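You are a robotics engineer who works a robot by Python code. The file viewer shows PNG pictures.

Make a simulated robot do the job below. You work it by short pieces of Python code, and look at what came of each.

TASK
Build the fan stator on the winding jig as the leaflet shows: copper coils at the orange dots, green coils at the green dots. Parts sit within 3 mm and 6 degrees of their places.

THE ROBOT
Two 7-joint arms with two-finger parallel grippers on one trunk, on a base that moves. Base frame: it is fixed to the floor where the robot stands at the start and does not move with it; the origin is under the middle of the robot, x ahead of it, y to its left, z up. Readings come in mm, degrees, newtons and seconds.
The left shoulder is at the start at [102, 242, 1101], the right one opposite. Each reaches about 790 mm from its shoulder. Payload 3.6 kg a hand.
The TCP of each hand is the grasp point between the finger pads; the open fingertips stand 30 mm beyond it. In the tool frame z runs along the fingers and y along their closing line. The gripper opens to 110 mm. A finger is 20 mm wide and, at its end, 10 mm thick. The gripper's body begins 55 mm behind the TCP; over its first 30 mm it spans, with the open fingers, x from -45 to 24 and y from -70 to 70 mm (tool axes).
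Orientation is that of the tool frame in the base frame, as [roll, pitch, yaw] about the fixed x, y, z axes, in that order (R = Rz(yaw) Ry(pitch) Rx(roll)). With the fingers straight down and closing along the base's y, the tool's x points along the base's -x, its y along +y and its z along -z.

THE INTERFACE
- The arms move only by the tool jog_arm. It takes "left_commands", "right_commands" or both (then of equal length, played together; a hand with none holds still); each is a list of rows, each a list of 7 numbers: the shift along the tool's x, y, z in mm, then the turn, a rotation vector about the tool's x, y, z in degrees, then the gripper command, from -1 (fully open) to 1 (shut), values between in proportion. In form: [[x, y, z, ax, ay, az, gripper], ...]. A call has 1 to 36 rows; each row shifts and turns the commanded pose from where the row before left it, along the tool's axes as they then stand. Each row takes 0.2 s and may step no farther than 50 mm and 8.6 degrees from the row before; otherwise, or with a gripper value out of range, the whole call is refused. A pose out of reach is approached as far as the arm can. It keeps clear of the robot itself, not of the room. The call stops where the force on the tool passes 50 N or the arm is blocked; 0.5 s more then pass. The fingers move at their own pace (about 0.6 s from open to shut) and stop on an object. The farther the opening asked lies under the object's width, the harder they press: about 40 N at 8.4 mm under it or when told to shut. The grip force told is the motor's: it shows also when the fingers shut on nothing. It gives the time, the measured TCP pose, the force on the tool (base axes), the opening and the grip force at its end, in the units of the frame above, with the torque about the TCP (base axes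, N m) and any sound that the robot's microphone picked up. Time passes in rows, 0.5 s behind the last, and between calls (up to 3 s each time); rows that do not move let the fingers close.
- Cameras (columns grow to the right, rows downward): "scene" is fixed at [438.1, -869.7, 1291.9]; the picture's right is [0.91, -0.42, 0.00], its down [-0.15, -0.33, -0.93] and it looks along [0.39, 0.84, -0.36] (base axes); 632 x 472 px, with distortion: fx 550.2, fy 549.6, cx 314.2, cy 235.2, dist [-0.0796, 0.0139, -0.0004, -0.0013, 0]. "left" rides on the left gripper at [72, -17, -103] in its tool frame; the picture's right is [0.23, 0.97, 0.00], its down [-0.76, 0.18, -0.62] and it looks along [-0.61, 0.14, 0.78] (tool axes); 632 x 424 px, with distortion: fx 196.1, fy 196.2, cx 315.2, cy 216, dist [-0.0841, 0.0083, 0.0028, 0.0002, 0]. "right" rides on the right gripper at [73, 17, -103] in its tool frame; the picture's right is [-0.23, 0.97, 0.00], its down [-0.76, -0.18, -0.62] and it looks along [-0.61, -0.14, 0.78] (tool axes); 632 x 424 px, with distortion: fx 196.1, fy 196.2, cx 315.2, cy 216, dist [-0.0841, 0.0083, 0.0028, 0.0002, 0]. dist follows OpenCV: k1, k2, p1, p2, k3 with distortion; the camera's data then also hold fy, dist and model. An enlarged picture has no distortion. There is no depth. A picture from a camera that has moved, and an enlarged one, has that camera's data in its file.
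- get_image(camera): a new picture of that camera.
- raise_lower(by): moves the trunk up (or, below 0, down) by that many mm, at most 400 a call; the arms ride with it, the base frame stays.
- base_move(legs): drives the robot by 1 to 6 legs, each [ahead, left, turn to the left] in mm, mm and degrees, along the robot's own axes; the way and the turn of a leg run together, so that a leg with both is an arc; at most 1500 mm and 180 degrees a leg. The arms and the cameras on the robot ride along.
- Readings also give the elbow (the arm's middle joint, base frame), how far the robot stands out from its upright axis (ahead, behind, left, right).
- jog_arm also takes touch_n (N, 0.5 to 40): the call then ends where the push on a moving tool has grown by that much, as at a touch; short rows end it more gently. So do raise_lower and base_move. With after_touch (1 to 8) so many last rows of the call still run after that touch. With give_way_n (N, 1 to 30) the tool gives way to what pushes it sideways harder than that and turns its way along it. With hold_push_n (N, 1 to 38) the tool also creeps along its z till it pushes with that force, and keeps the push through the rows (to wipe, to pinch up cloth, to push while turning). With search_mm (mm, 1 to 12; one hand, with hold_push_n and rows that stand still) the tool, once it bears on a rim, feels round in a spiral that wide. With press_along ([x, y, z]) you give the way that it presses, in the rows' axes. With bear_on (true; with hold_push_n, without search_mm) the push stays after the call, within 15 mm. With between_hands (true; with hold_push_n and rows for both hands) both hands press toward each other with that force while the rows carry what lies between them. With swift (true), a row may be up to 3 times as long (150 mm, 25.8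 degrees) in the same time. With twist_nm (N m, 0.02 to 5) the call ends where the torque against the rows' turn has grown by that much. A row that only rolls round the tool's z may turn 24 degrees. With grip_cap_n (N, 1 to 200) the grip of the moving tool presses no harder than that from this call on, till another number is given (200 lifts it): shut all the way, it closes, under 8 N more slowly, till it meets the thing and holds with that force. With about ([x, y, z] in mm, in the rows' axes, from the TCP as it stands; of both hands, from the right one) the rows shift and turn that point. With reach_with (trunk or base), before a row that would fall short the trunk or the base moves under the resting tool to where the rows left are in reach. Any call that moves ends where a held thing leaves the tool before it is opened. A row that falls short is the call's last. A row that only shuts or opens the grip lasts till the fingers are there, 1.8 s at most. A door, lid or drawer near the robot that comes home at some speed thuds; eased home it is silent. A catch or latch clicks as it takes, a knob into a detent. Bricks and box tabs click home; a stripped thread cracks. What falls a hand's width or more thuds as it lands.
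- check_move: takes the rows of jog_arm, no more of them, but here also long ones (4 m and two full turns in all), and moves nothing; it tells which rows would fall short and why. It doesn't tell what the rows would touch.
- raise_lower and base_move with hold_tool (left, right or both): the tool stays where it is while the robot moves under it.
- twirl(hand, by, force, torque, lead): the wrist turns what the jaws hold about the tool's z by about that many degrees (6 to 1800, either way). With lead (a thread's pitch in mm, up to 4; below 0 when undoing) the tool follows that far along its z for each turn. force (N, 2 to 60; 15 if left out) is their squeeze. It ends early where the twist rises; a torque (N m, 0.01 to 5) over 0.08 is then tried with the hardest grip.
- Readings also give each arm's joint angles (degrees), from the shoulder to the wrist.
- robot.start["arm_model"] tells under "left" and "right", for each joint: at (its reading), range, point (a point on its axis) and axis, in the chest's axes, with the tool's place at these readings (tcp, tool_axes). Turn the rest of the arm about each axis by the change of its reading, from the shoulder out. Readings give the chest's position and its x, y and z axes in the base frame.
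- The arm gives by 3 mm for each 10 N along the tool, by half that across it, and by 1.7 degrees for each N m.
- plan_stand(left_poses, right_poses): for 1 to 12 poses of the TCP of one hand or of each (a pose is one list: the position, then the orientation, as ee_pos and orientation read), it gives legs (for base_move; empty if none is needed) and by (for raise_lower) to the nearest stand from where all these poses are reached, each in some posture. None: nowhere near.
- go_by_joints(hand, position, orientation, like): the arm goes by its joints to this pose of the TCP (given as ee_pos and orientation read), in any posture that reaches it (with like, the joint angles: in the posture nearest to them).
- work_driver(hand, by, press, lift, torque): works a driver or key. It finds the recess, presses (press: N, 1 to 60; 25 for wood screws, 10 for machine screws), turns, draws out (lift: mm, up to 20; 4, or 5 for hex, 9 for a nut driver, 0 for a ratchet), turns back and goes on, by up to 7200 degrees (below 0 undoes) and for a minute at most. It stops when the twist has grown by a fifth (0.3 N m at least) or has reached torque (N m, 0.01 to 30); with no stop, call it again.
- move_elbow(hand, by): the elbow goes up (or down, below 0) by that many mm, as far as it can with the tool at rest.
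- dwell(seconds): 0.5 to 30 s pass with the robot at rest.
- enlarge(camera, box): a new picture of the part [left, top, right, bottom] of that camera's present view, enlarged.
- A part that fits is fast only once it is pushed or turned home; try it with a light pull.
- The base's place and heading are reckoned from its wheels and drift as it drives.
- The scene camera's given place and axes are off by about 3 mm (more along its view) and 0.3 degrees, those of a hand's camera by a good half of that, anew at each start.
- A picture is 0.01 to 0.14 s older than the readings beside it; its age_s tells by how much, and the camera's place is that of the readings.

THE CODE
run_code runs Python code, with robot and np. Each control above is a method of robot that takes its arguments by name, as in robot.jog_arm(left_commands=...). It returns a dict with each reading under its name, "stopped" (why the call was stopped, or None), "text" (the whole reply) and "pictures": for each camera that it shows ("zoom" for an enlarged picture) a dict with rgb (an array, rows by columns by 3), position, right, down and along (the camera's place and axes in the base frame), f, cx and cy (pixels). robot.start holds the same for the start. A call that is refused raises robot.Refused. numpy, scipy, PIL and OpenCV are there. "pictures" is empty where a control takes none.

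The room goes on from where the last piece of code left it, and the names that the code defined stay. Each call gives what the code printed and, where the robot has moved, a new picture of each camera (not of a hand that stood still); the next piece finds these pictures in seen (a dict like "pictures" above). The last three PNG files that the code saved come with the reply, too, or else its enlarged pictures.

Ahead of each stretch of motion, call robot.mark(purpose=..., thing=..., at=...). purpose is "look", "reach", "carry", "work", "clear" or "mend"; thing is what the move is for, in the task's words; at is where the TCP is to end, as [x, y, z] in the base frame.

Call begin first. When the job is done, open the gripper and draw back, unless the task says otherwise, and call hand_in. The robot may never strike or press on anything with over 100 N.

Request:
begin()

```text
The code runs in /workdir/runs/start0.
time: 0.0
left_ee_pos: [489.2, 289.2, 1113.6]
left_orientation: [180.0, 0.0, -180.0]
left_wrist_force: [0.1, 0.0, -0.6]
left_wrist_torque: [0.02, -0.02, 0.0]
left_finger_gap: 110.2
left_grasp_force: 0.0
left_joint angles: [136.1, 52.5, -96.8, 97.7, 163.1, -135.0, 97.7]
left_elbow: [282.5, 474.6, 1212.5]
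right_ee_pos: [429.6, -68.6, 1089.1]
right_orientation: [-180.0, -0.1, 179.9]
right_wrist_force: [0.3, 0.1, -0.8]
right_wrist_torque: [0.02, 0.01, -0.01]
right_finger_gap: 109.9
right_grasp_force: 0.1
right_joint angles: [134.7, 24.9, -93.3, 105.1, -96.9, 112.9, -137.0]
right_elbow: [354.6, -349.1, 1254.8]
trunk travel left (down, up): [-219.0, 545.0]
robot x, y, heading: [2.4, 2.4, 0.2]
stands out: [542.0, 270.0, 541.0, 404.0]
chest position: [83.8, -1.2, 1106.0]
chest axes: [[0.973, 0.0, -0.2306], [0.0, 1.0, -0.0001], [0.2306, 0.0001, 0.973]]
at 0 s; pictures: scene, right, left
```

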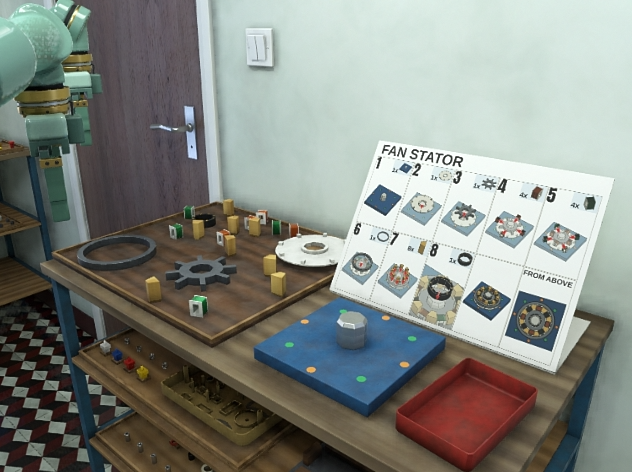

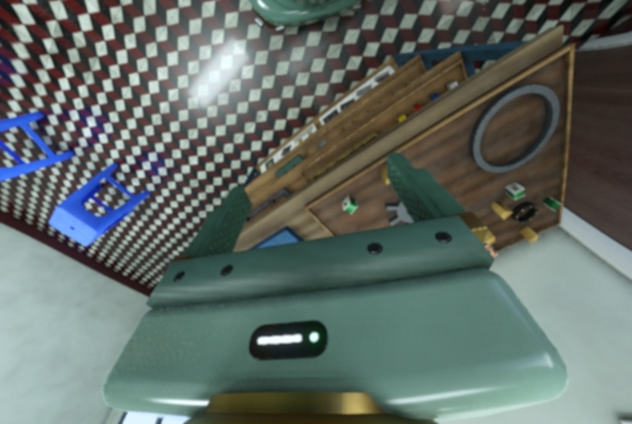

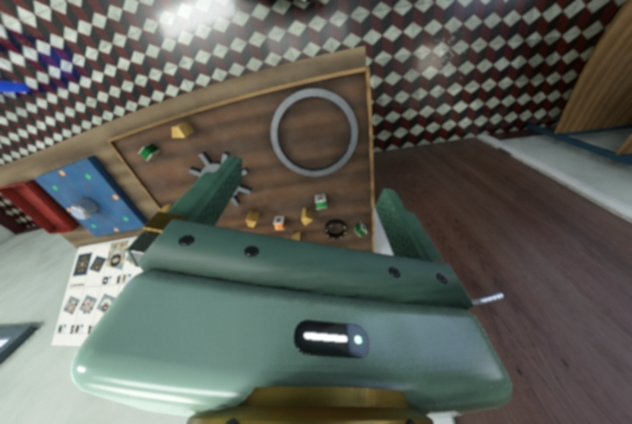

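```python
import cv2
from PIL import Image
print(robot.start.keys())
print(robot.start['arm_model'])
def save(p,name):
    Image.fromarray(np.asarray(p['rgb']).astype(np.uint8)).save(name)
def zoom(cam,box,name=None):
    r=robot.enlarge(camera=cam,box=box)
    p=r['pictures']['zoom']
    if name: save(p,name)
    return p
z1=zoom('scene',[330,130,630,380],'a.png')
z2=zoom('scene',[360,145,480,235],'b.png')
z3=zoom('scene',[470,165,610,270],'c.png')
print({k:(v if k!='rgb' else v.shape) for k,v in z1.items()})
print({k:(v if k!='rgb' else v.shape) for k,v in robot.start['pictures']['left'].items()})
```

```text
dict_keys(['stopped', 'text', 'time', 'left_ee_pos', 'left_orientation', 'left_wrist_force', 'left_wrist_torque', 'left_finger_gap', 'left_grasp_force', 'left_joint angles', 'left_elbow', 'right_ee_pos', 'right_orientation', 'right_wrist_force', 'right_wrist_torque', 'right_finger_gap', 'right_grasp_force', 'right_joint angles', 'right_elbow', 'trunk travel left (down, up)', 'robot x, y, heading', 'stands out', 'chest position', 'chest axes', 'pictures', 'arm_model'])
{'left': {'at': [136.09, 52.53, -96.75, 97.67, 163.09, -135.05, 97.7], 'range': [[-66.0, 170.0], [-23.0, 147.0], [-147.0, 147.0], [2.0, 144.0], [-164.0, 164.0], [-164.0, 164.0], [-172.0, 172.0]], 'point': [[19.3, 173.6, 0.2], [19.3, 241.6, 0.2], [58.7, 315.9, 41.2], [169.2, 471.6, 151.2], [236.3, 427.2, 204.8], [347.8, 289.2, 287.8], [360.5, 289.2, 234.3]], 'axis': [[0.0, -1.0, -0.0001], [-0.7208, -0.0001, 0.6931], [-0.4216, -0.7936, -0.4386], [0.6512, 0.0716, -0.7555], [-0.5691, 0.7047, -0.4237], [-0.9506, 0.1154, 0.2882], [-0.2311, 0.0003, 0.9729]], 'slides': [False, False, False, False, False, False, False], 'tcp': [391.7, 289.2, 102.9], 'tool_axes': [[-0.9729, -0.0008, -0.2311], [-0.0007, 1.0, -0.0004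], [0.2311, -0.0003, -0.9729]]}, 'right': {'at': [134.74, 24.94, -93.3, 105.13, -96.88, 112.86, -137.04], 'range': [[-66.0, 170.0], [-23.0, 147.0], [-147.0, 147.0], [2.0, 144.0], [-164.0, 164.0], [-164.0, 164.0], [-172.0, 172.0]], 'point': [[19.3, -173.8, 0.1], [19.3, -241.8, 0.1], [79.5, -281.3, 59.9], [230.0, -347.0, 206.8], [265.4, -261.3, 234.1], [296.6, -68.6, 249.8], [309.3, -68.6, 196.3]], 'axis': [[0.0, -1.0, -0.0001], [0.7044, 0.0001, -0.7098], [0.6437, -0.4217, 0.6386], [-0.6859, 0.0522, 0.7258], [0.1596, 0.9839, 0.0801], [-0.4594, 0.6335, -0.6226], [0.2302, 0.0, -0.9731]], 'slides': [False, False, False, False, False, False, False], 'tcp': [340.4, -68.6, 64.9], 'tool_axes': [[-0.9731, -0.0004, -0.2302], [-0.0004, 1.0, -0.0001], [0.2302, 0.0, -0.9731]]}}
{'position': array([ 438.1, -869.7, 1291.9]), 'right': array([ 0.9061, -0.423 ,  0.    ]), 'down': array([-0.1528, -0.3274, -0.9325]), 'along': array([ 0.3945,  0.8449, -0.3613]), 'f': 1005.5, 'cx': 17.9, 'cy': 198.2, 'age_s': 0.115, 'rgb': (472, 632, 3)}
{'position': array([ 414.5,  273. , 1218.7]), 'right': array([-2.269e-01,  9.739e-01, -4.000e-04]), 'down': array([0.7619, 0.1778, 0.6228]), 'along': array([ 0.6066,  0.141 , -0.7824]), 'f': 196.1, 'cx': 315.2, 'cy': 216.0, 'fy': 196.2, 'dist': array([-0.0841,  0.0083,  0.0028,  0.0002,  0.    ]), 'model': 'radial', 'age_s': 0.023, 'rgb': (424, 632, 3)}
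at 0 s; pictures: a.png, b.png, c.png
```

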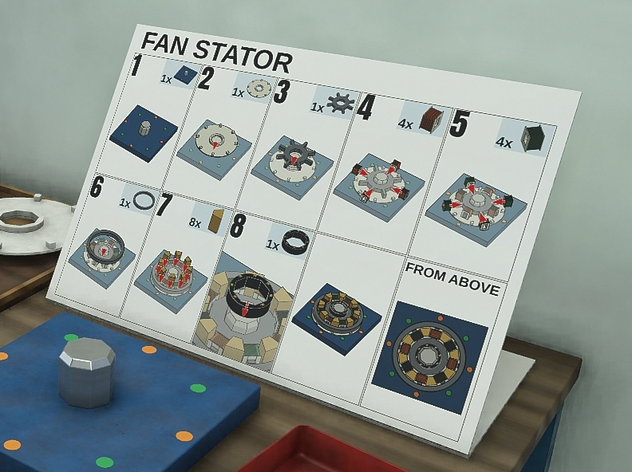

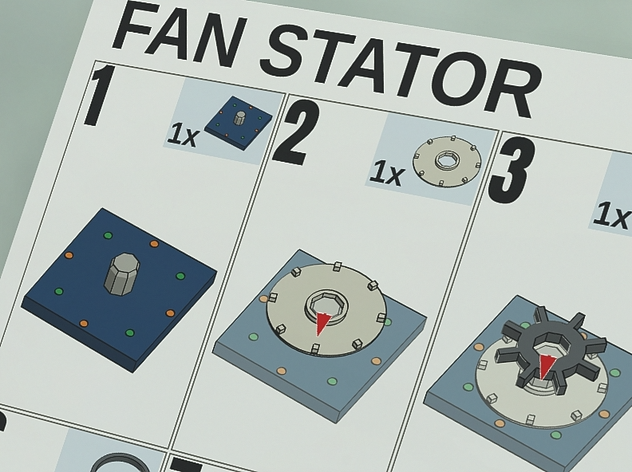

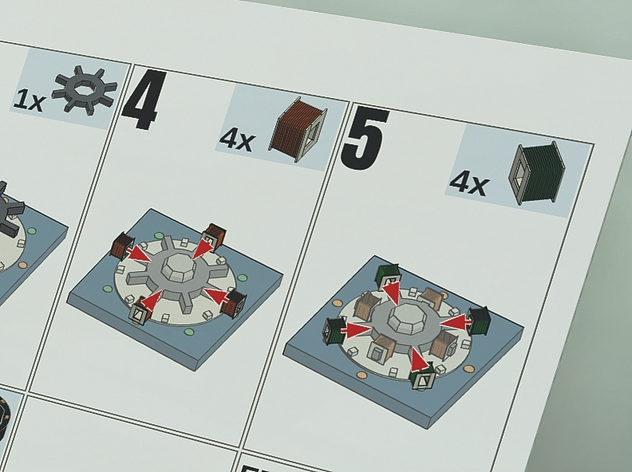

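```python
z=zoom('scene',[395,160,475,235],'a.png')
z=zoom('scene',[440,175,520,245],'b.png')
z=zoom('scene',[485,180,605,265],'c.png')
```

```text
at 0 s; pictures: a.png, b.png, c.png
```

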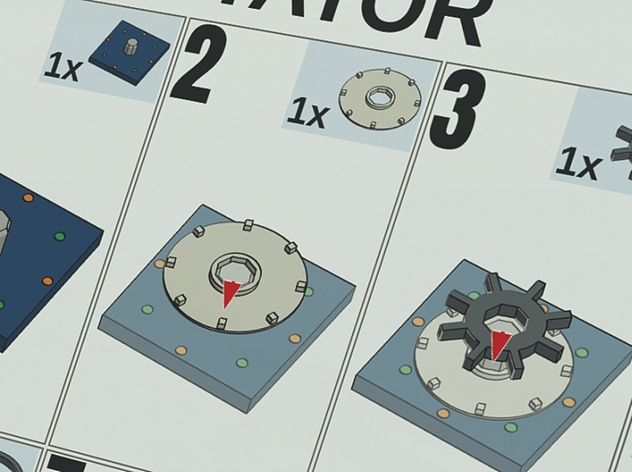

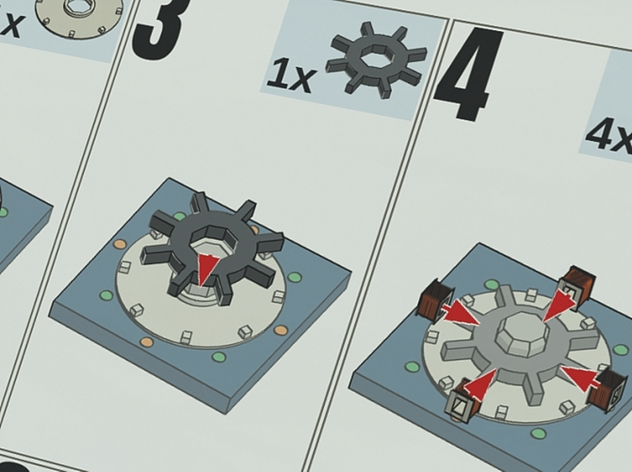

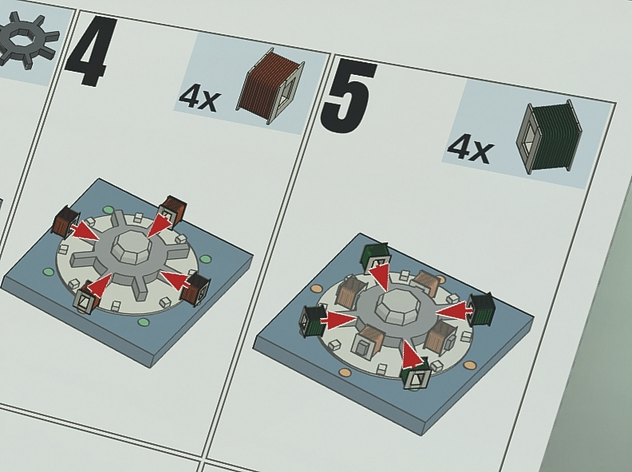

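```python
z=zoom('scene',[333,220,433,300],'a.png')
z=zoom('scene',[405,240,505,330],'b.png')
z=zoom('scene',[495,270,595,360],'c.png')
```

```text
at 0 s; pictures: a.png, b.png, c.png
```

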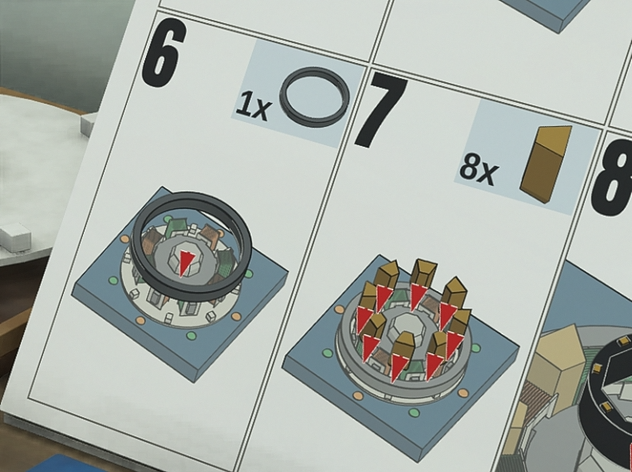

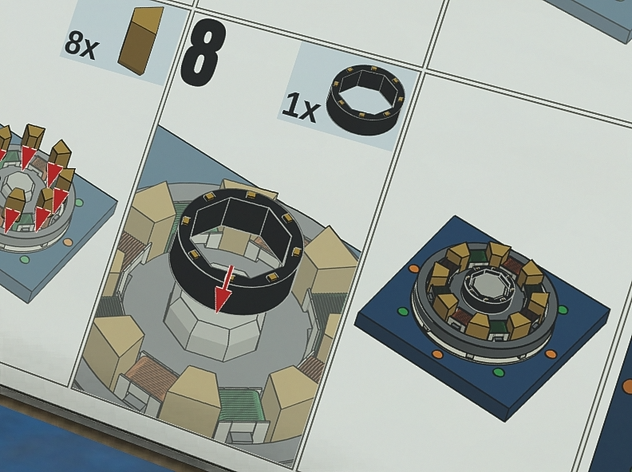

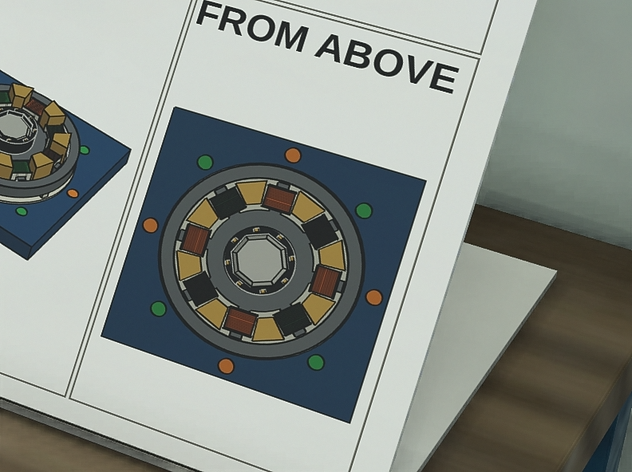

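```python
z=zoom('scene',[40,180,360,370],'a.png')
z=zoom('scene',[160,190,300,280],'b.png')
z=zoom('scene',[245,280,455,425],'c.png')
```

```text
at 0 s; pictures: a.png, b.png, c.png
```

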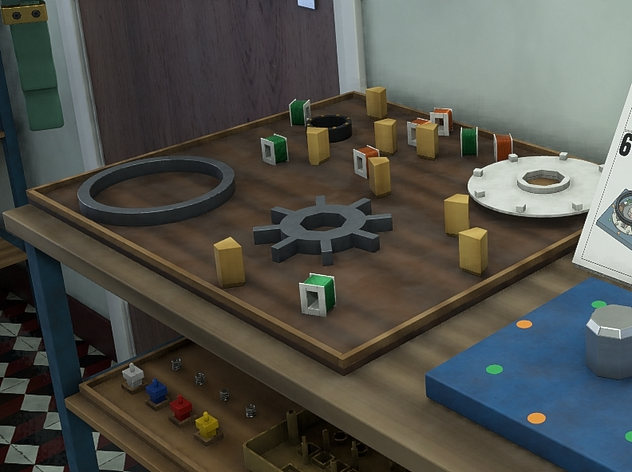

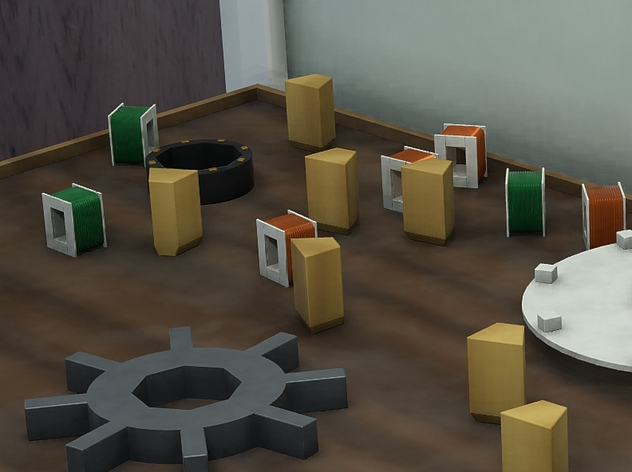

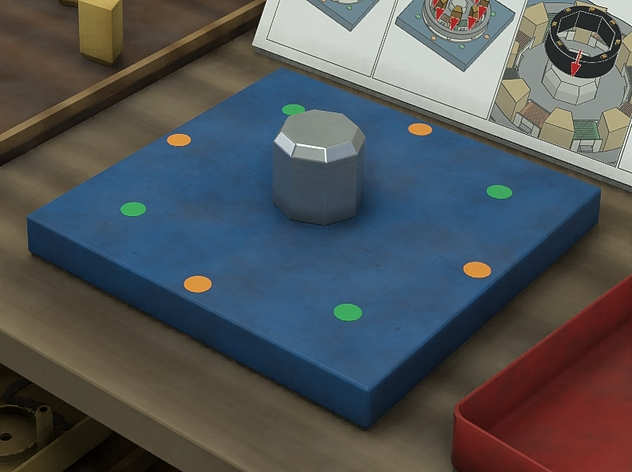

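```python
zl1=zoom('left',[100,50,400,260],'a.png')
zl2=zoom('left',[0,130,170,260],'b.png')
zr1=zoom('right',[300,20,600,270],'c.png')
for z in (zl1,zl2,zr1): print({k:(v if k!='rgb' else v.shape) for k,v in z.items()})
print(robot.start['text'])
```

```text
{'position': array([ 414.5,  273. , 1218.7]), 'right': array([-2.269e-01,  9.739e-01, -4.000e-04]), 'down': array([0.7619, 0.1778, 0.6228]), 'along': array([ 0.6066,  0.141 , -0.7824]), 'f': 327.0, 'cx': 457.4, 'cy': 340.3, 'age_s': 0.023, 'rgb': (421, 632, 3)}
{'position': array([ 414.5,  273. , 1218.7]), 'right': array([-2.269e-01,  9.739e-01, -4.000e-04]), 'down': array([0.7619, 0.1778, 0.6228]), 'along': array([ 0.6066,  0.141 , -0.7824]), 'f': 498.3, 'cx': 1020.5, 'cy': 287.0, 'age_s': 0.023, 'rgb': (421, 632, 3)}
{'position': array([ 358.2,  -51.9, 1192.4]), 'right': array([ 0.2277,  0.9737, -0.0016]), 'down': array([ 0.7624, -0.1773,  0.6223]), 'along': array([ 0.6056, -0.1429, -0.7828]), 'f': 259.3, 'cx': 85.9, 'cy': 336.7, 'age_s': 0.017, 'rgb': (421, 632, 3)}
time: 0.0
left_ee_pos: [489.2, 289.2, 1113.6]
left_orientation: [180.0, 0.0, -180.0]
left_wrist_force: [0.1, 0.0, -0.6]
left_wrist_torque: [0.02, -0.02, 0.0]
left_finger_gap: 110.2
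left_grasp_force: 0.0
left_joint angles: [136.1, 52.5, -96.8, 97.7, 163.1, -135.0, 97.7]
left_elbow: [282.5, 474.6, 1212.5]
right_ee_pos: [429.6, -68.6, 1089.1]
right_orientation: [-180.0, -0.1, 179.9]
right_wrist_force: [0.3, 0.1, -0.8]
right_wrist_torque: [0.02, 0.01, -0.01]
right_finger_gap: 109.9
right_grasp_force: 0.1
right_joint angles: [134.7, 24.9, -93.3, 105.1, -96.9, 112.9, -137.0]
right_elbow: [354.6, -349.1, 1254.8]
trunk travel left (down, up): [-219.0, 545.0]
robot x, y, heading: [2.4, 2.4, 0.2]
stands out: [542.0, 270.0, 541.0, 404.0]
chest position: [83.8, -1.2, 1106.0]
chest axes: [[0.973, 0.0, -0.2306], [0.0, 1.0, -0.0001], [0.2306, 0.0001, 0.973]]
at 0 s; pictures: a.png, b.png, c.png
```

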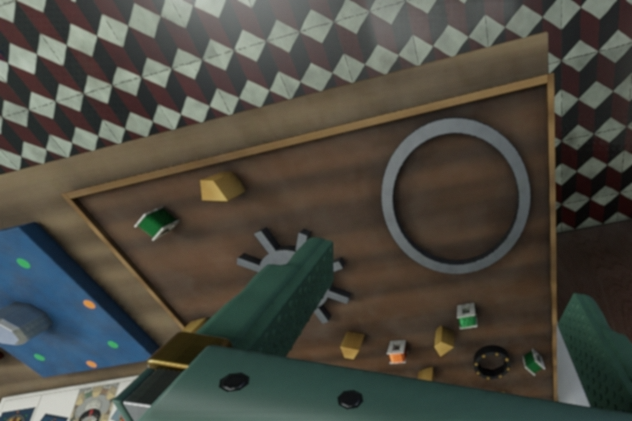

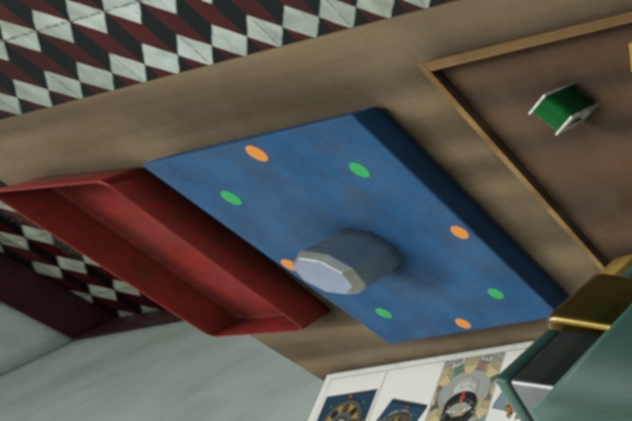

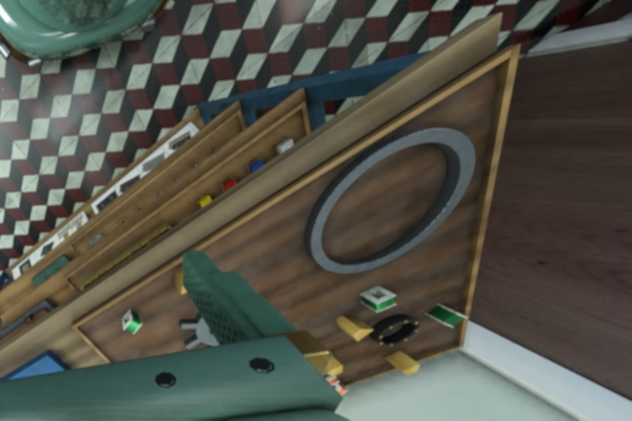

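```python
from scipy.spatial.transform import Rotation as Rot
from scipy.optimize import least_squares
np.set_printoptions(precision=2,suppress=True,linewidth=160)
def camR(p):
    M=np.array([p['right'],p['down'],p['along']],float)
    U,S,Vt=np.linalg.svd(M); return U@Vt
def ray(p,uv):
    uv=np.atleast_2d(np.array(uv,float))
    K=np.array([[p['f'],0,p['cx']],[0,p.get('fy',p['f']),p['cy']],[0,0,1]])
    if 'dist' in p:
        n=cv2.undistortPointsIter(uv.reshape(-1,1,2),K,np.array(p['dist'],float),None,None,(3,50,1e-9)).reshape(-1,2)
    else:
        n=(uv-[p['cx'],p['cy']])/[K[0,0],K[1,1]]
    d=np.c_[n,np.ones(len(n))]@camR(p)
    return d/np.linalg.norm(d,axis=1)[:,None]
def proj(p,X):
    X=np.atleast_2d(np.array(X,float))
    c=(X-p['position'])@camR(p).T
    x=c[:,0]/c[:,2]; y=c[:,1]/c[:,2]
    if 'dist' in p:
        k1,k2,p1,p2,k3=p['dist']; r2=x*x+y*y
        s=1+k1*r2+k2*r2*r2+k3*r2**3
        x,y=x*s+2*p1*x*y+p2*(r2+2*x*x), y*s+p1*(r2+2*y*y)+2*p2*x*y
    return np.c_[p['f']*x+p['cx'],p.get('fy',p['f'])*y+p['cy']]
def onz(p,uv,z):
    d=ray(p,uv); t=(z-p['position'][2])/d[:,2]
    return p['position']+d*t[:,None]
def tri(obs):
    A=np.zeros((3,3)); b=np.zeros(3)
    for p,uv in obs:
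        d=ray(p,uv)[0]; M=np.eye(3)-np.outer(d,d); A+=M; b+=M@p['position']
    X=np.linalg.solve(A,b)
    err=[np.linalg.norm(np.cross(X-p['position'],ray(p,uv)[0])) for p,uv in obs]
    return X,np.array(err)
zj=zoom('scene',[245,280,455,425])
zt=zoom('scene',[40,180,360,370])
# dots: scene zoom / left zoom2
pairs=[((133,209),(359,170)),((198,284),(257,153)),((347,312),(231,198)),((179,140),(459,232)),((293,109),(495,294)),((420,129),(462,324)),((499,191),(384,313))]
for a,b in pairs: print(tri([(zj,a),(zl2,b)]))
print('tray corner',tri([(zt,(344,362)),(zl2,(421,66))]))
print('tray corner2',tri([(zt,(27,191)),(zl1,(552,75)),(zr1,(520,44))]))
print('table corner',tri([(zt,(3,212)),(zl1,(547,33)),(zr1,(501,14))]))
print('post top',tri([(zj,(319,129)),(zl2,(325,275))]))
```

```text
(array([ 707.02, -210.08,  841.57]), array([2.92, 2.92]))
(array([ 709.71, -281.94,  840.92]), array([2.4, 2.4]))
(array([ 762.06, -330.72,  841.3 ]), array([2.39, 2.39]))
(array([ 755.65, -157.61,  841.86]), array([2.67, 2.67]))
(array([ 827.11, -154.64,  842.79]), array([2.59, 2.59]))
(array([ 879.75, -204.05,  842.66]), array([2.35, 2.35]))
(array([ 882.54, -275.23,  841.89]), array([1.71, 1.71]))
tray corner (array([ 609.19, -132.83,  830.36]), array([3.68, 3.68]))
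tray corner2 (array([386.67, 356.95, 830.73]), array([6.75, 4.57, 2.32]))
table corner (array([360.2 , 343.91, 814.86]), array([6.76, 3.62, 3.17]))
post top (array([ 794.32, -241.78,  882.12]), array([1.63, 1.63]))
at 0 s; pictures: 017_zoom.png, 018_zoom.png
```

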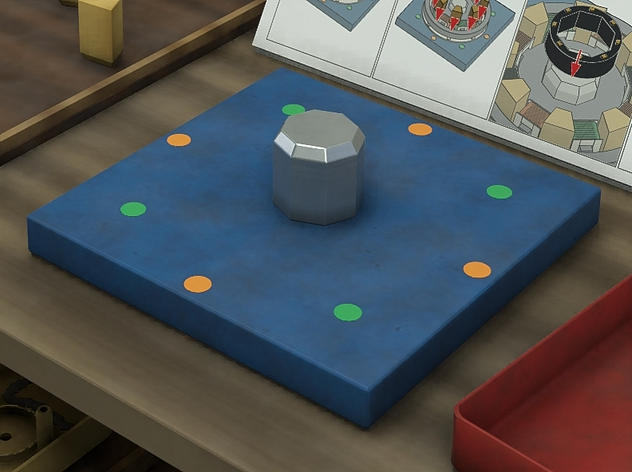

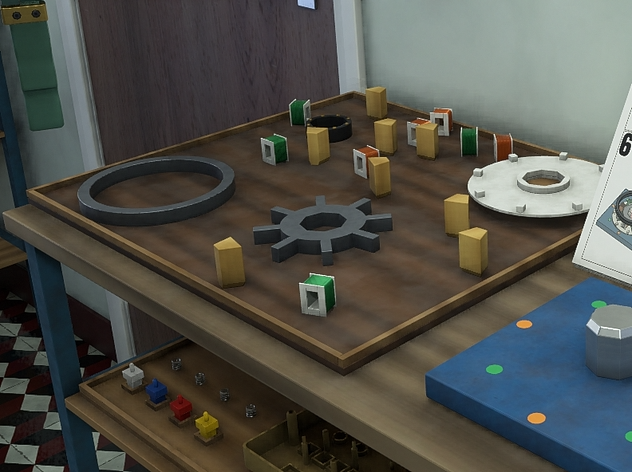

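```python
zs={}
zs['plate']=zoom('scene',[265,215,365,290],'a.png')
zs['star']=zoom('scene',[150,235,250,310],'b.png')
zs['ring']=zoom('scene',[65,215,165,290],'c.png')
```

```text
at 0 s; pictures: a.png, b.png, c.png
```

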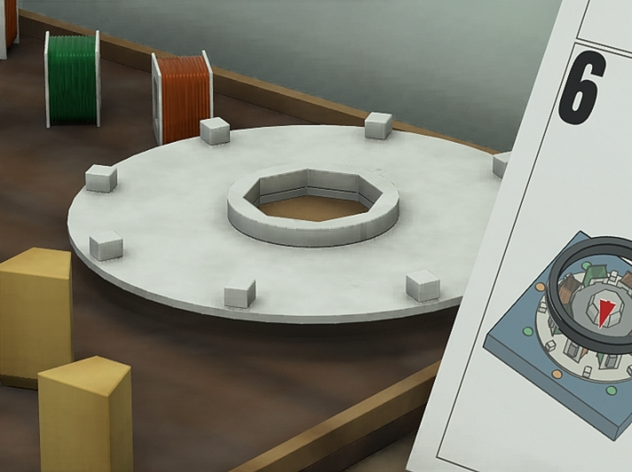

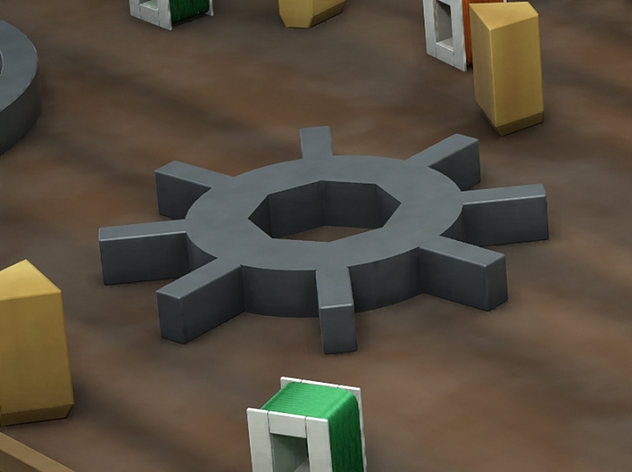

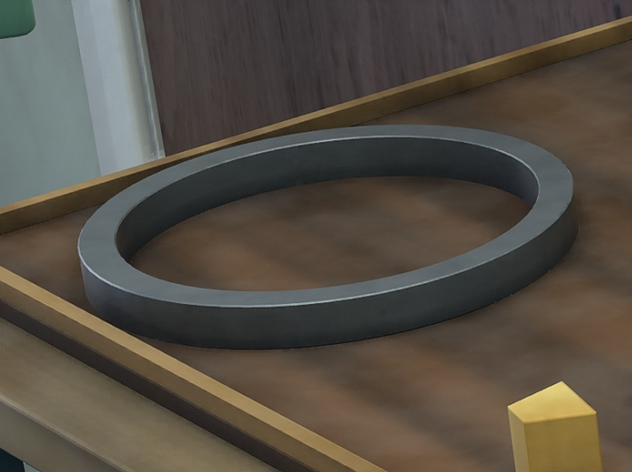

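```python
zs['near']=zoom('scene',[130,260,230,335],'a.png')
zs['far']=zoom('scene',[160,190,250,260],'b.png')
zs['post']=zoom('scene',[305,295,395,365],'c.png')
```

```text
at 0 s; pictures: a.png, b.png, c.png
```

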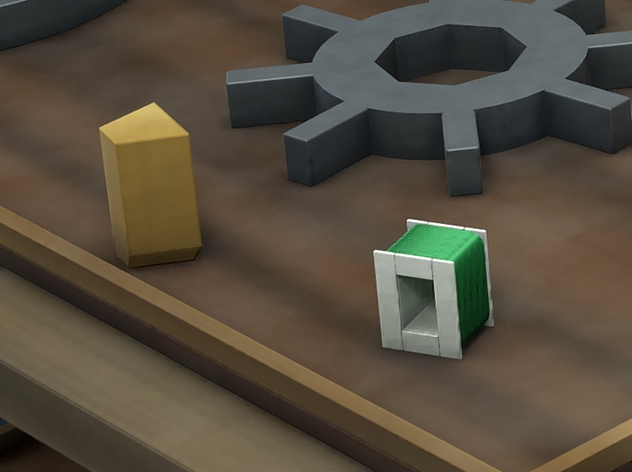

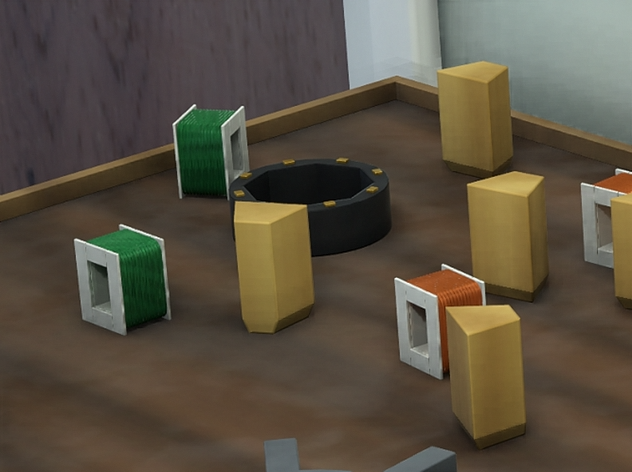

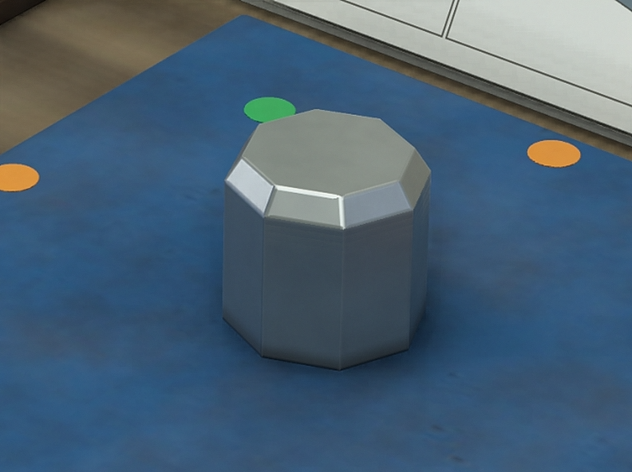

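```python
zs['mid']=zoom('scene',[215,195,305,265])
zs['mid2']=zoom('scene',[230,235,320,305])
# heights through vertical edges: given bottom on z0, find top
def vheight(p,bot,top,z0):
    B=onz(p,bot,z0)[0]; d=ray(p,top)[0]; P=p['position']
    t=((B-P)[:2]@d[:2])/(d[:2]@d[:2]); return B,(P+t*d)[2]-z0
print('jig side',vheight(zj,(367,430),(367,391),815))
print('post',vheight(zs['post'],(340,369),(343,228),840))
print('post top',onz(zs['post'],[(275,187),(341,197),(398,181),(415,149),(381,119),(317,109),(259,124),(241,157)],880))
print('post base',onz(zs['post'],[(223,318),(263,357),(340,369),(408,350)],840))
print('dots',onz(zj,[(133,209),(198,284),(347,312),(477,270),(499,191),(420,129),(293,109),(179,140)],840))
print('jig corners',onz(zj,[(28,218),(367,391),(600,190),(281,68)],840))
print('star h',vheight(zs['star'],(357,351),(353,303),820), vheight(zs['star'],(104,285),(99,238),820))
print('wedge h',vheight(zs['near'],(196,261),(189,135),820))
print('coil h',vheight(zs['near'],(461,359),(454,262),820),vheight(zs['near'],(382,347),(374,251),820),vheight(zs['near'],(493,326),(486,230),820))
print('ring h',vheight(zs['ring'],(275,349),(272,307),820))
print('tray', onz(zt,[(344,362),(27,191),(355,92)],830))
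```

```text
jig side (array([ 743.92, -378.59,  815.  ]), np.float64(20.556409986116023))
post (array([ 785.4 , -264.33,  840.  ]), np.float64(35.85860098599517))
post top [[ 776.53 -248.67  880.  ]
 [ 787.63 -258.59  880.  ]
 [ 802.37 -257.87  880.  ]
 [ 812.85 -247.18  880.  ]
 [ 812.67 -232.02  880.  ]
 [ 801.68 -221.76  880.  ]
 [ 786.4  -222.31  880.  ]
 [ 775.81 -233.83  880.  ]]
post base [[ 771.41 -234.87  840.  ]
 [ 772.18 -252.86  840.  ]
 [ 785.4  -264.33  840.  ]
 [ 802.86 -264.06  840.  ]]
dots [[ 704.57 -210.38  840.  ]
 [ 707.48 -282.64  840.  ]
 [ 760.07 -331.09  840.  ]
 [ 832.39 -328.51  840.  ]
 [ 882.01 -274.51  840.  ]
 [ 879.08 -202.86  840.  ]
 [ 826.1  -153.29  840.  ]
 [ 753.71 -157.52  840.  ]]
jig corners [[ 653.74 -195.74  840.  ]
 [ 740.34 -382.99  840.  ]
 [ 929.78 -295.75  840.  ]
 [ 842.83 -106.39  840.  ]]
star h (array([645.57,  55.56, 820.  ]), np.float64(16.051108263204924)) (array([585.37, 133.68, 820.  ]), np.float64(16.226259150425903))
wedge h (array([558.73,  48.51, 820.  ]), np.float64(40.406523292563065))
coil h (array([614.38, -40.27, 820.  ]), np.float64(30.074757562320883)) (array([596.18, -24.45, 820.  ]), np.float64(29.92406049188685)) (array([627.17, -25.85, 820.  ]), np.float64(30.211145824089044))
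ring h (array([484.57, 228.7 , 820.  ]), np.float64(15.064514570328356))
tray [[ 605.42 -134.86  830.  ]
 [ 379.92  357.21  830.  ]
 [ 808.33  555.07  830.  ]]
at 0 s; pictures: 025_zoom.png, 026_zoom.png
```

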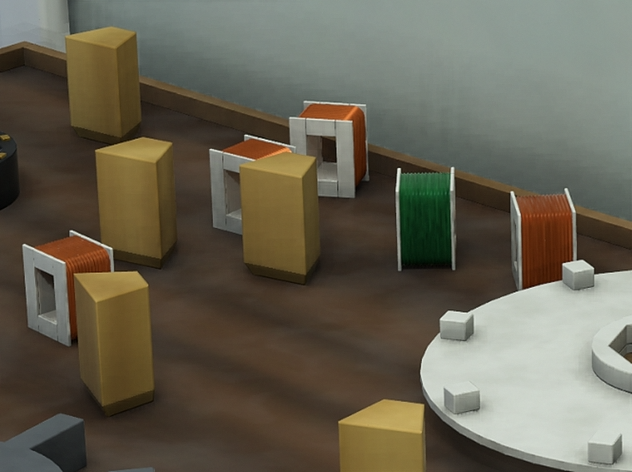

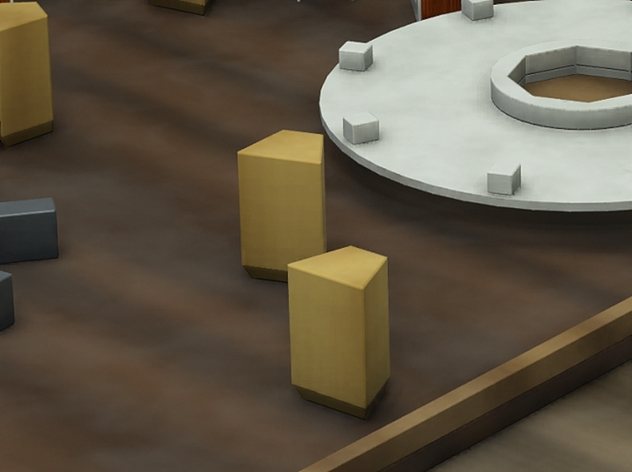

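```python
z0=823
def tb(X):
    a=np.radians(24.8); X=np.atleast_2d(X)
    return np.c_[X[:,0]*np.cos(a)+X[:,1]*np.sin(a),-X[:,0]*np.sin(a)+X[:,1]*np.cos(a)]
items={'g1':(zs['near'],(432,240),30),'g2':(zs['far'],(120,240),30),'g3':(zs['far'],(210,113),30),'g4':(zs['mid'],(426,174),30),
'c1':(zs['far'],(440,282),30),'c2':(zs['mid'],(254,150),30),'c3':(zs['mid'],(328,111),30),'c4':(zs['mid'],(543,196),30),
'w1':(zs['near'],(145,126),40),'w2':(zs['mid2'],(345,268),40),'w3':(zs['mid2'],(288,147),40),'w4':(zs['far'],(485,318),40),'w5':(zs['far'],(272,212),40),'w6':(zs['far'],(508,183),40),'w7':(zs['mid'],(282,165),40),'w8':(zs['far'],(476,71),40),
'collar':(zs['far'],(310,183),16),'ring':(zs['ring'],(326,208),15),'star':(zs['star'],(324,209),16),'plate':(zs['plate'],(313,195),20)}
P0={}
for k,(p,uv,h) in items.items():
    X=onz(p,uv,z0+h)[0]; P0[k]=X; print(k,X,tb(X)[0])
print('jig',tb([793.2,-242.6]))
print('leaflet',tb(onz(robot.start['pictures']['scene'],[(330,291),(555,373)],820)))
def down(x,y,z,yaw): return [x,y,z,180,0,yaw]
for nm,kw in [('R jig+plate',dict(right_poses=[down(793,-242,880,205),down(*P0['plate'][:2],870,205)])),
              ('R jig+c3',dict(right_poses=[down(793,-242,880,205),down(*P0['c3'][:2],870,205)])),
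              ('R jig+w8',dict(right_poses=[down(793,-242,880,205),down(*P0['w8'][:2],870,205)])),
              ('L jig+w8',dict(left_poses=[down(793,-242,880,205),down(*P0['w8'][:2],870,205)])),
              ('L jig+c3',dict(left_poses=[down(793,-242,880,205),down(*P0['c3'][:2],870,205)])),
              ('R jig, L w8',dict(right_poses=[down(793,-242,880,205)],left_poses=[down(*P0['w8'][:2],870,205)])),
              ]:
    try:
        r=robot.plan_stand(**kw); print(nm,r['text'])
    except Exception as e: print(nm,e)
```

```text
g1 [611.2  -30.74 853.  ] [ 541.94 -284.27]
g2 [652.37 348.47 853.  ] [738.37  42.69]
g3 [712.78 474.88 853.  ] [846.24 132.1 ]
g4 [875.86 280.27 853.  ] [ 912.65 -112.96]
c1 [740.89 262.16 853.  ] [782.53 -72.79]
c2 [829.3  330.19 853.  ] [891.32 -48.11]
c3 [868.26 360.08 853.  ] [939.22 -37.32]
c4 [904.34 242.01 853.  ] [ 922.45 -159.63]
w1 [549.64  54.04 863.  ] [ 521.62 -181.49]
w2 [764.24 -20.91 863.  ] [ 684.99 -339.54]
w3 [779.57  62.66 863.  ] [ 733.95 -270.11]
w4 [737.86 198.92 863.  ] [ 753.25 -128.92]
w5 [700.77 326.68 863.  ] [773.17   2.62]
w6 [783.42 321.44 863.  ] [846.   -36.81]
w7 [824.06 283.8  863.  ] [867.11 -88.03]
w8 [811.21 452.41 863.  ] [926.17  70.42]
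collar [736.06 419.22 839.  ] [844.02  71.81]
ring [511.13 302.89 838.  ] [591.05  60.56]
star [653.   119.33 839.  ] [ 642.83 -165.58]
plate [901.79 121.52 843.  ] [ 869.6  -267.94]
jig [[ 618.29 -552.94]]
leaflet [[ 760.3  -398.09]
 [ 764.35 -816.26]]
R jig+plate legs: [[225.0, 0.0, 0.0], [0.0, 0.0, 30.0]]
by: -100.0
R jig+c3 legs: [[225.0, 0.0, 0.0], [0.0, 0.0, 90.0]]
by: 0.0
R jig+w8 legs: [[225.0, 0.0, 0.0], [0.0, 0.0, 90.0]]
by: 0.0
L jig+w8 legs: [[225.0, 0.0, 0.0], [0.0, 0.0, -30.0]]
by: -200.0
L jig+c3 legs: [[300.0, -150.0, 0.0], [0.0, 0.0, -15.0]]
by: -100.0
R jig, L w8 legs: [[225.0, 0.0, 0.0]]
by: -100.0
at 0 s; pictures: scene
```

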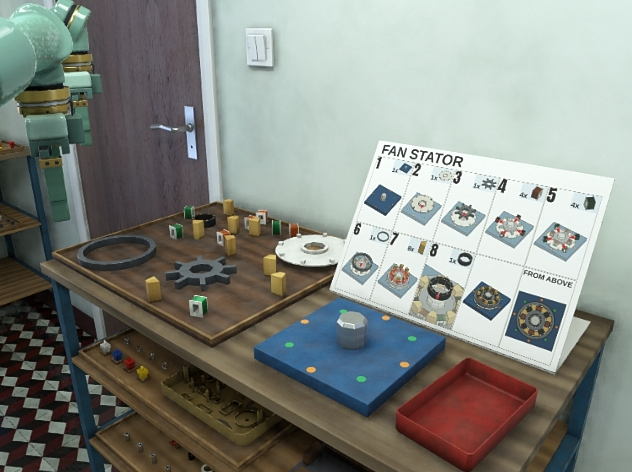

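```python
S0=robot.start['pictures']
zw=zoom('left',[360,60,632,330],'a.png')
zg=zoom('scene',[0,0,200,240],'b.png')
zw2=zoom('right',[0,150,330,424],'c.png')
print(onz(S0['left'],[(380,153),(430,145),(478,134),(520,133)],0), tb(onz(S0['left'],[(380,153),(430,145),(478,134),(520,133)],0)))
X,e=tri([(S0['scene'],(151,126)),(S0['left'],(474,303))]); print('handle',X,e,tb(X))
X,e=tri([(S0['scene'],(379,141)),(S0['left'],(100,345))]); print('leaflet tl',X,e,tb(X))
X,e=tri([(S0['scene'],(615,179)),(S0['left'],(53,345))]); print('leaflet tr',X,e,tb(X))
X,e=tri([(S0['scene'],(555,373)),(S0['left'],(77,247))]); print('leaflet br',X,e,tb(X))
print('table back',tb(onz(S0['scene'],[(613,321),(575,310)],820)))
```

```text
[[ 760.26  780.46    0.  ]
 [ 627.89 1073.36    0.  ]
 [ 475.83 1343.73    0.  ]
 [ 379.62 1629.25    0.  ]] [[1017.51  389.59]
 [1020.21  711.  ]
 [ 995.58 1020.22]
 [1028.   1319.76]]
handle [ 664.65  627.31 1049.07] [9.79 9.79] [[866.48 290.67]]
leaflet tl [ 934.82  -69.86 1106.3 ] [3.24 3.24] [[ 819.31 -455.53]]
leaflet tr [1173.3  -356.64 1081.17] [0.02 0.02] [[ 915.5  -815.89]]
leaflet br [1031.66 -424.37  825.46] [1.45 1.45] [[ 758.52 -817.96]]
table back [[ 982.69 -846.43]
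 [ 981.16 -781.97]]
at 0 s; pictures: a.png, b.png, c.png
```

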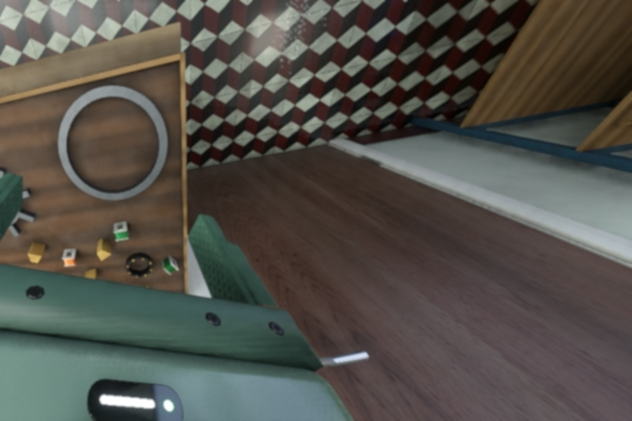

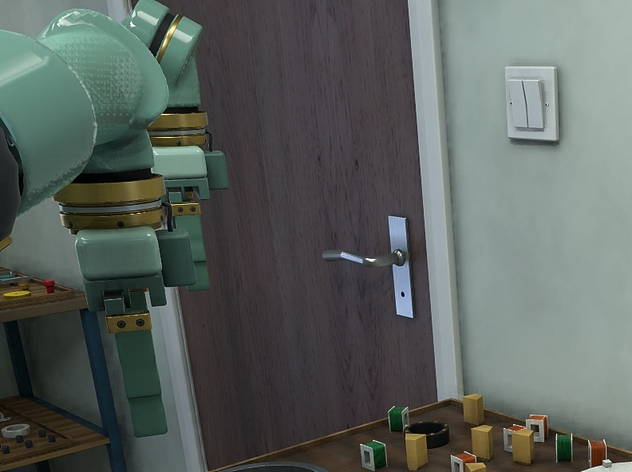

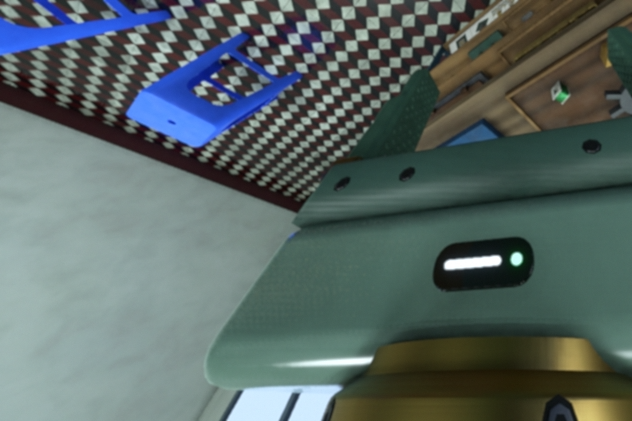

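```python
def ft(u,v):
    a=np.radians(24.8); return np.array([u*np.cos(a)-v*np.sin(a),u*np.sin(a)+v*np.cos(a)])
def onu(p,uv,u):
    n=np.array([np.cos(np.radians(24.8)),np.sin(np.radians(24.8)),0]); d=ray(p,uv); t=(u-p['position']@n)/(d@n); return p['position']+d*t[:,None]
X=onu(S0['scene'],[(260,47),(190,133),(214,100),(203,100)],1015); print(X,tb(X))
for u in (900,980,1050,1120,1200):
    xy=ft(u,-250)
    r=robot.plan_stand(right_poses=[down(*xy,950,205)])
    print(u,r['text'].replace('\n',' '), tb(r['legs'][0][:2]) if r.get('legs') else None)
zb=zoom('right',[200,0,420,80],'a.png')
for z in (50,150,250): print(z,onz(S0['right'],[(252,2),(262,20),(290,26),(330,18),(358,3)],z))
# gripper body width
p=S0['left']; d=ray(p,[(72,375),(512,390),(135,255),(470,305)])
for xx in (24,30):
    t=(489.2-xx-p['position'][0])/d[:,0]; print(xx,p['position']+d*t[:,None]-[489.2,289.2,1113.6])
```

```text
[[ 909.87  450.68 1240.45]
 [ 783.71  723.72  994.76]
 [ 832.76  617.57 1098.65]
 [ 812.98  660.37 1094.97]] [[1015.     27.47]
 [1015.    328.25]
 [1015.    211.32]
 [1015.    258.47]]
900 legs: [[225.0, 0.0, 0.0], [0.0, 0.0, 60.0]] by: 0.0 [[204.25 -94.38]]
980 legs: [[450.0, 675.0, 0.0], [0.0, 0.0, 15.0]] by: 0.0 [[691.63 424.  ]]
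1050 legs: [[450.0, 675.0, 0.0], [0.0, 0.0, 15.0]] by: -100.0 [[691.63 424.  ]]
1120 legs: [[1050.0, 975.0, 0.0], [0.0, 0.0, -15.0]] by: 0.0 [[1362.13  444.66]]
1200 legs: [[1050.0, 975.0, 0.0]] by: 0.0 [[1362.13  444.66]]
50 [[  40.25 -256.75   50.  ]
 [ 113.2  -237.01   50.  ]
 [ 166.3  -123.79   50.  ]
 [ 178.6    54.34   50.  ]
 [ 150.65  181.73   50.  ]]
150 [[  68.08 -238.82  150.  ]
 [ 134.64 -220.8   150.  ]
 [ 183.1  -117.5   150.  ]
 [ 194.32   45.04  150.  ]
 [ 168.82  161.28  150.  ]]
250 [[  95.91 -220.88  250.  ]
 [ 156.09 -204.6   250.  ]
 [ 199.9  -111.2   250.  ]
 [ 210.04   35.74  250.  ]
 [ 186.98  140.83  250.  ]]
24 [[-24.   -50.89  99.94]
 [-24.    50.12  98.92]
 [-24.   -56.56  71.98]
 [-24.    51.97  73.98]]
30 [[-30.   -46.79 100.55]
 [-30.    42.27  99.65]
 [-30.   -51.78  75.9 ]
 [-30.    43.9   77.66]]
at 0 s; pictures: scene, a.png
```

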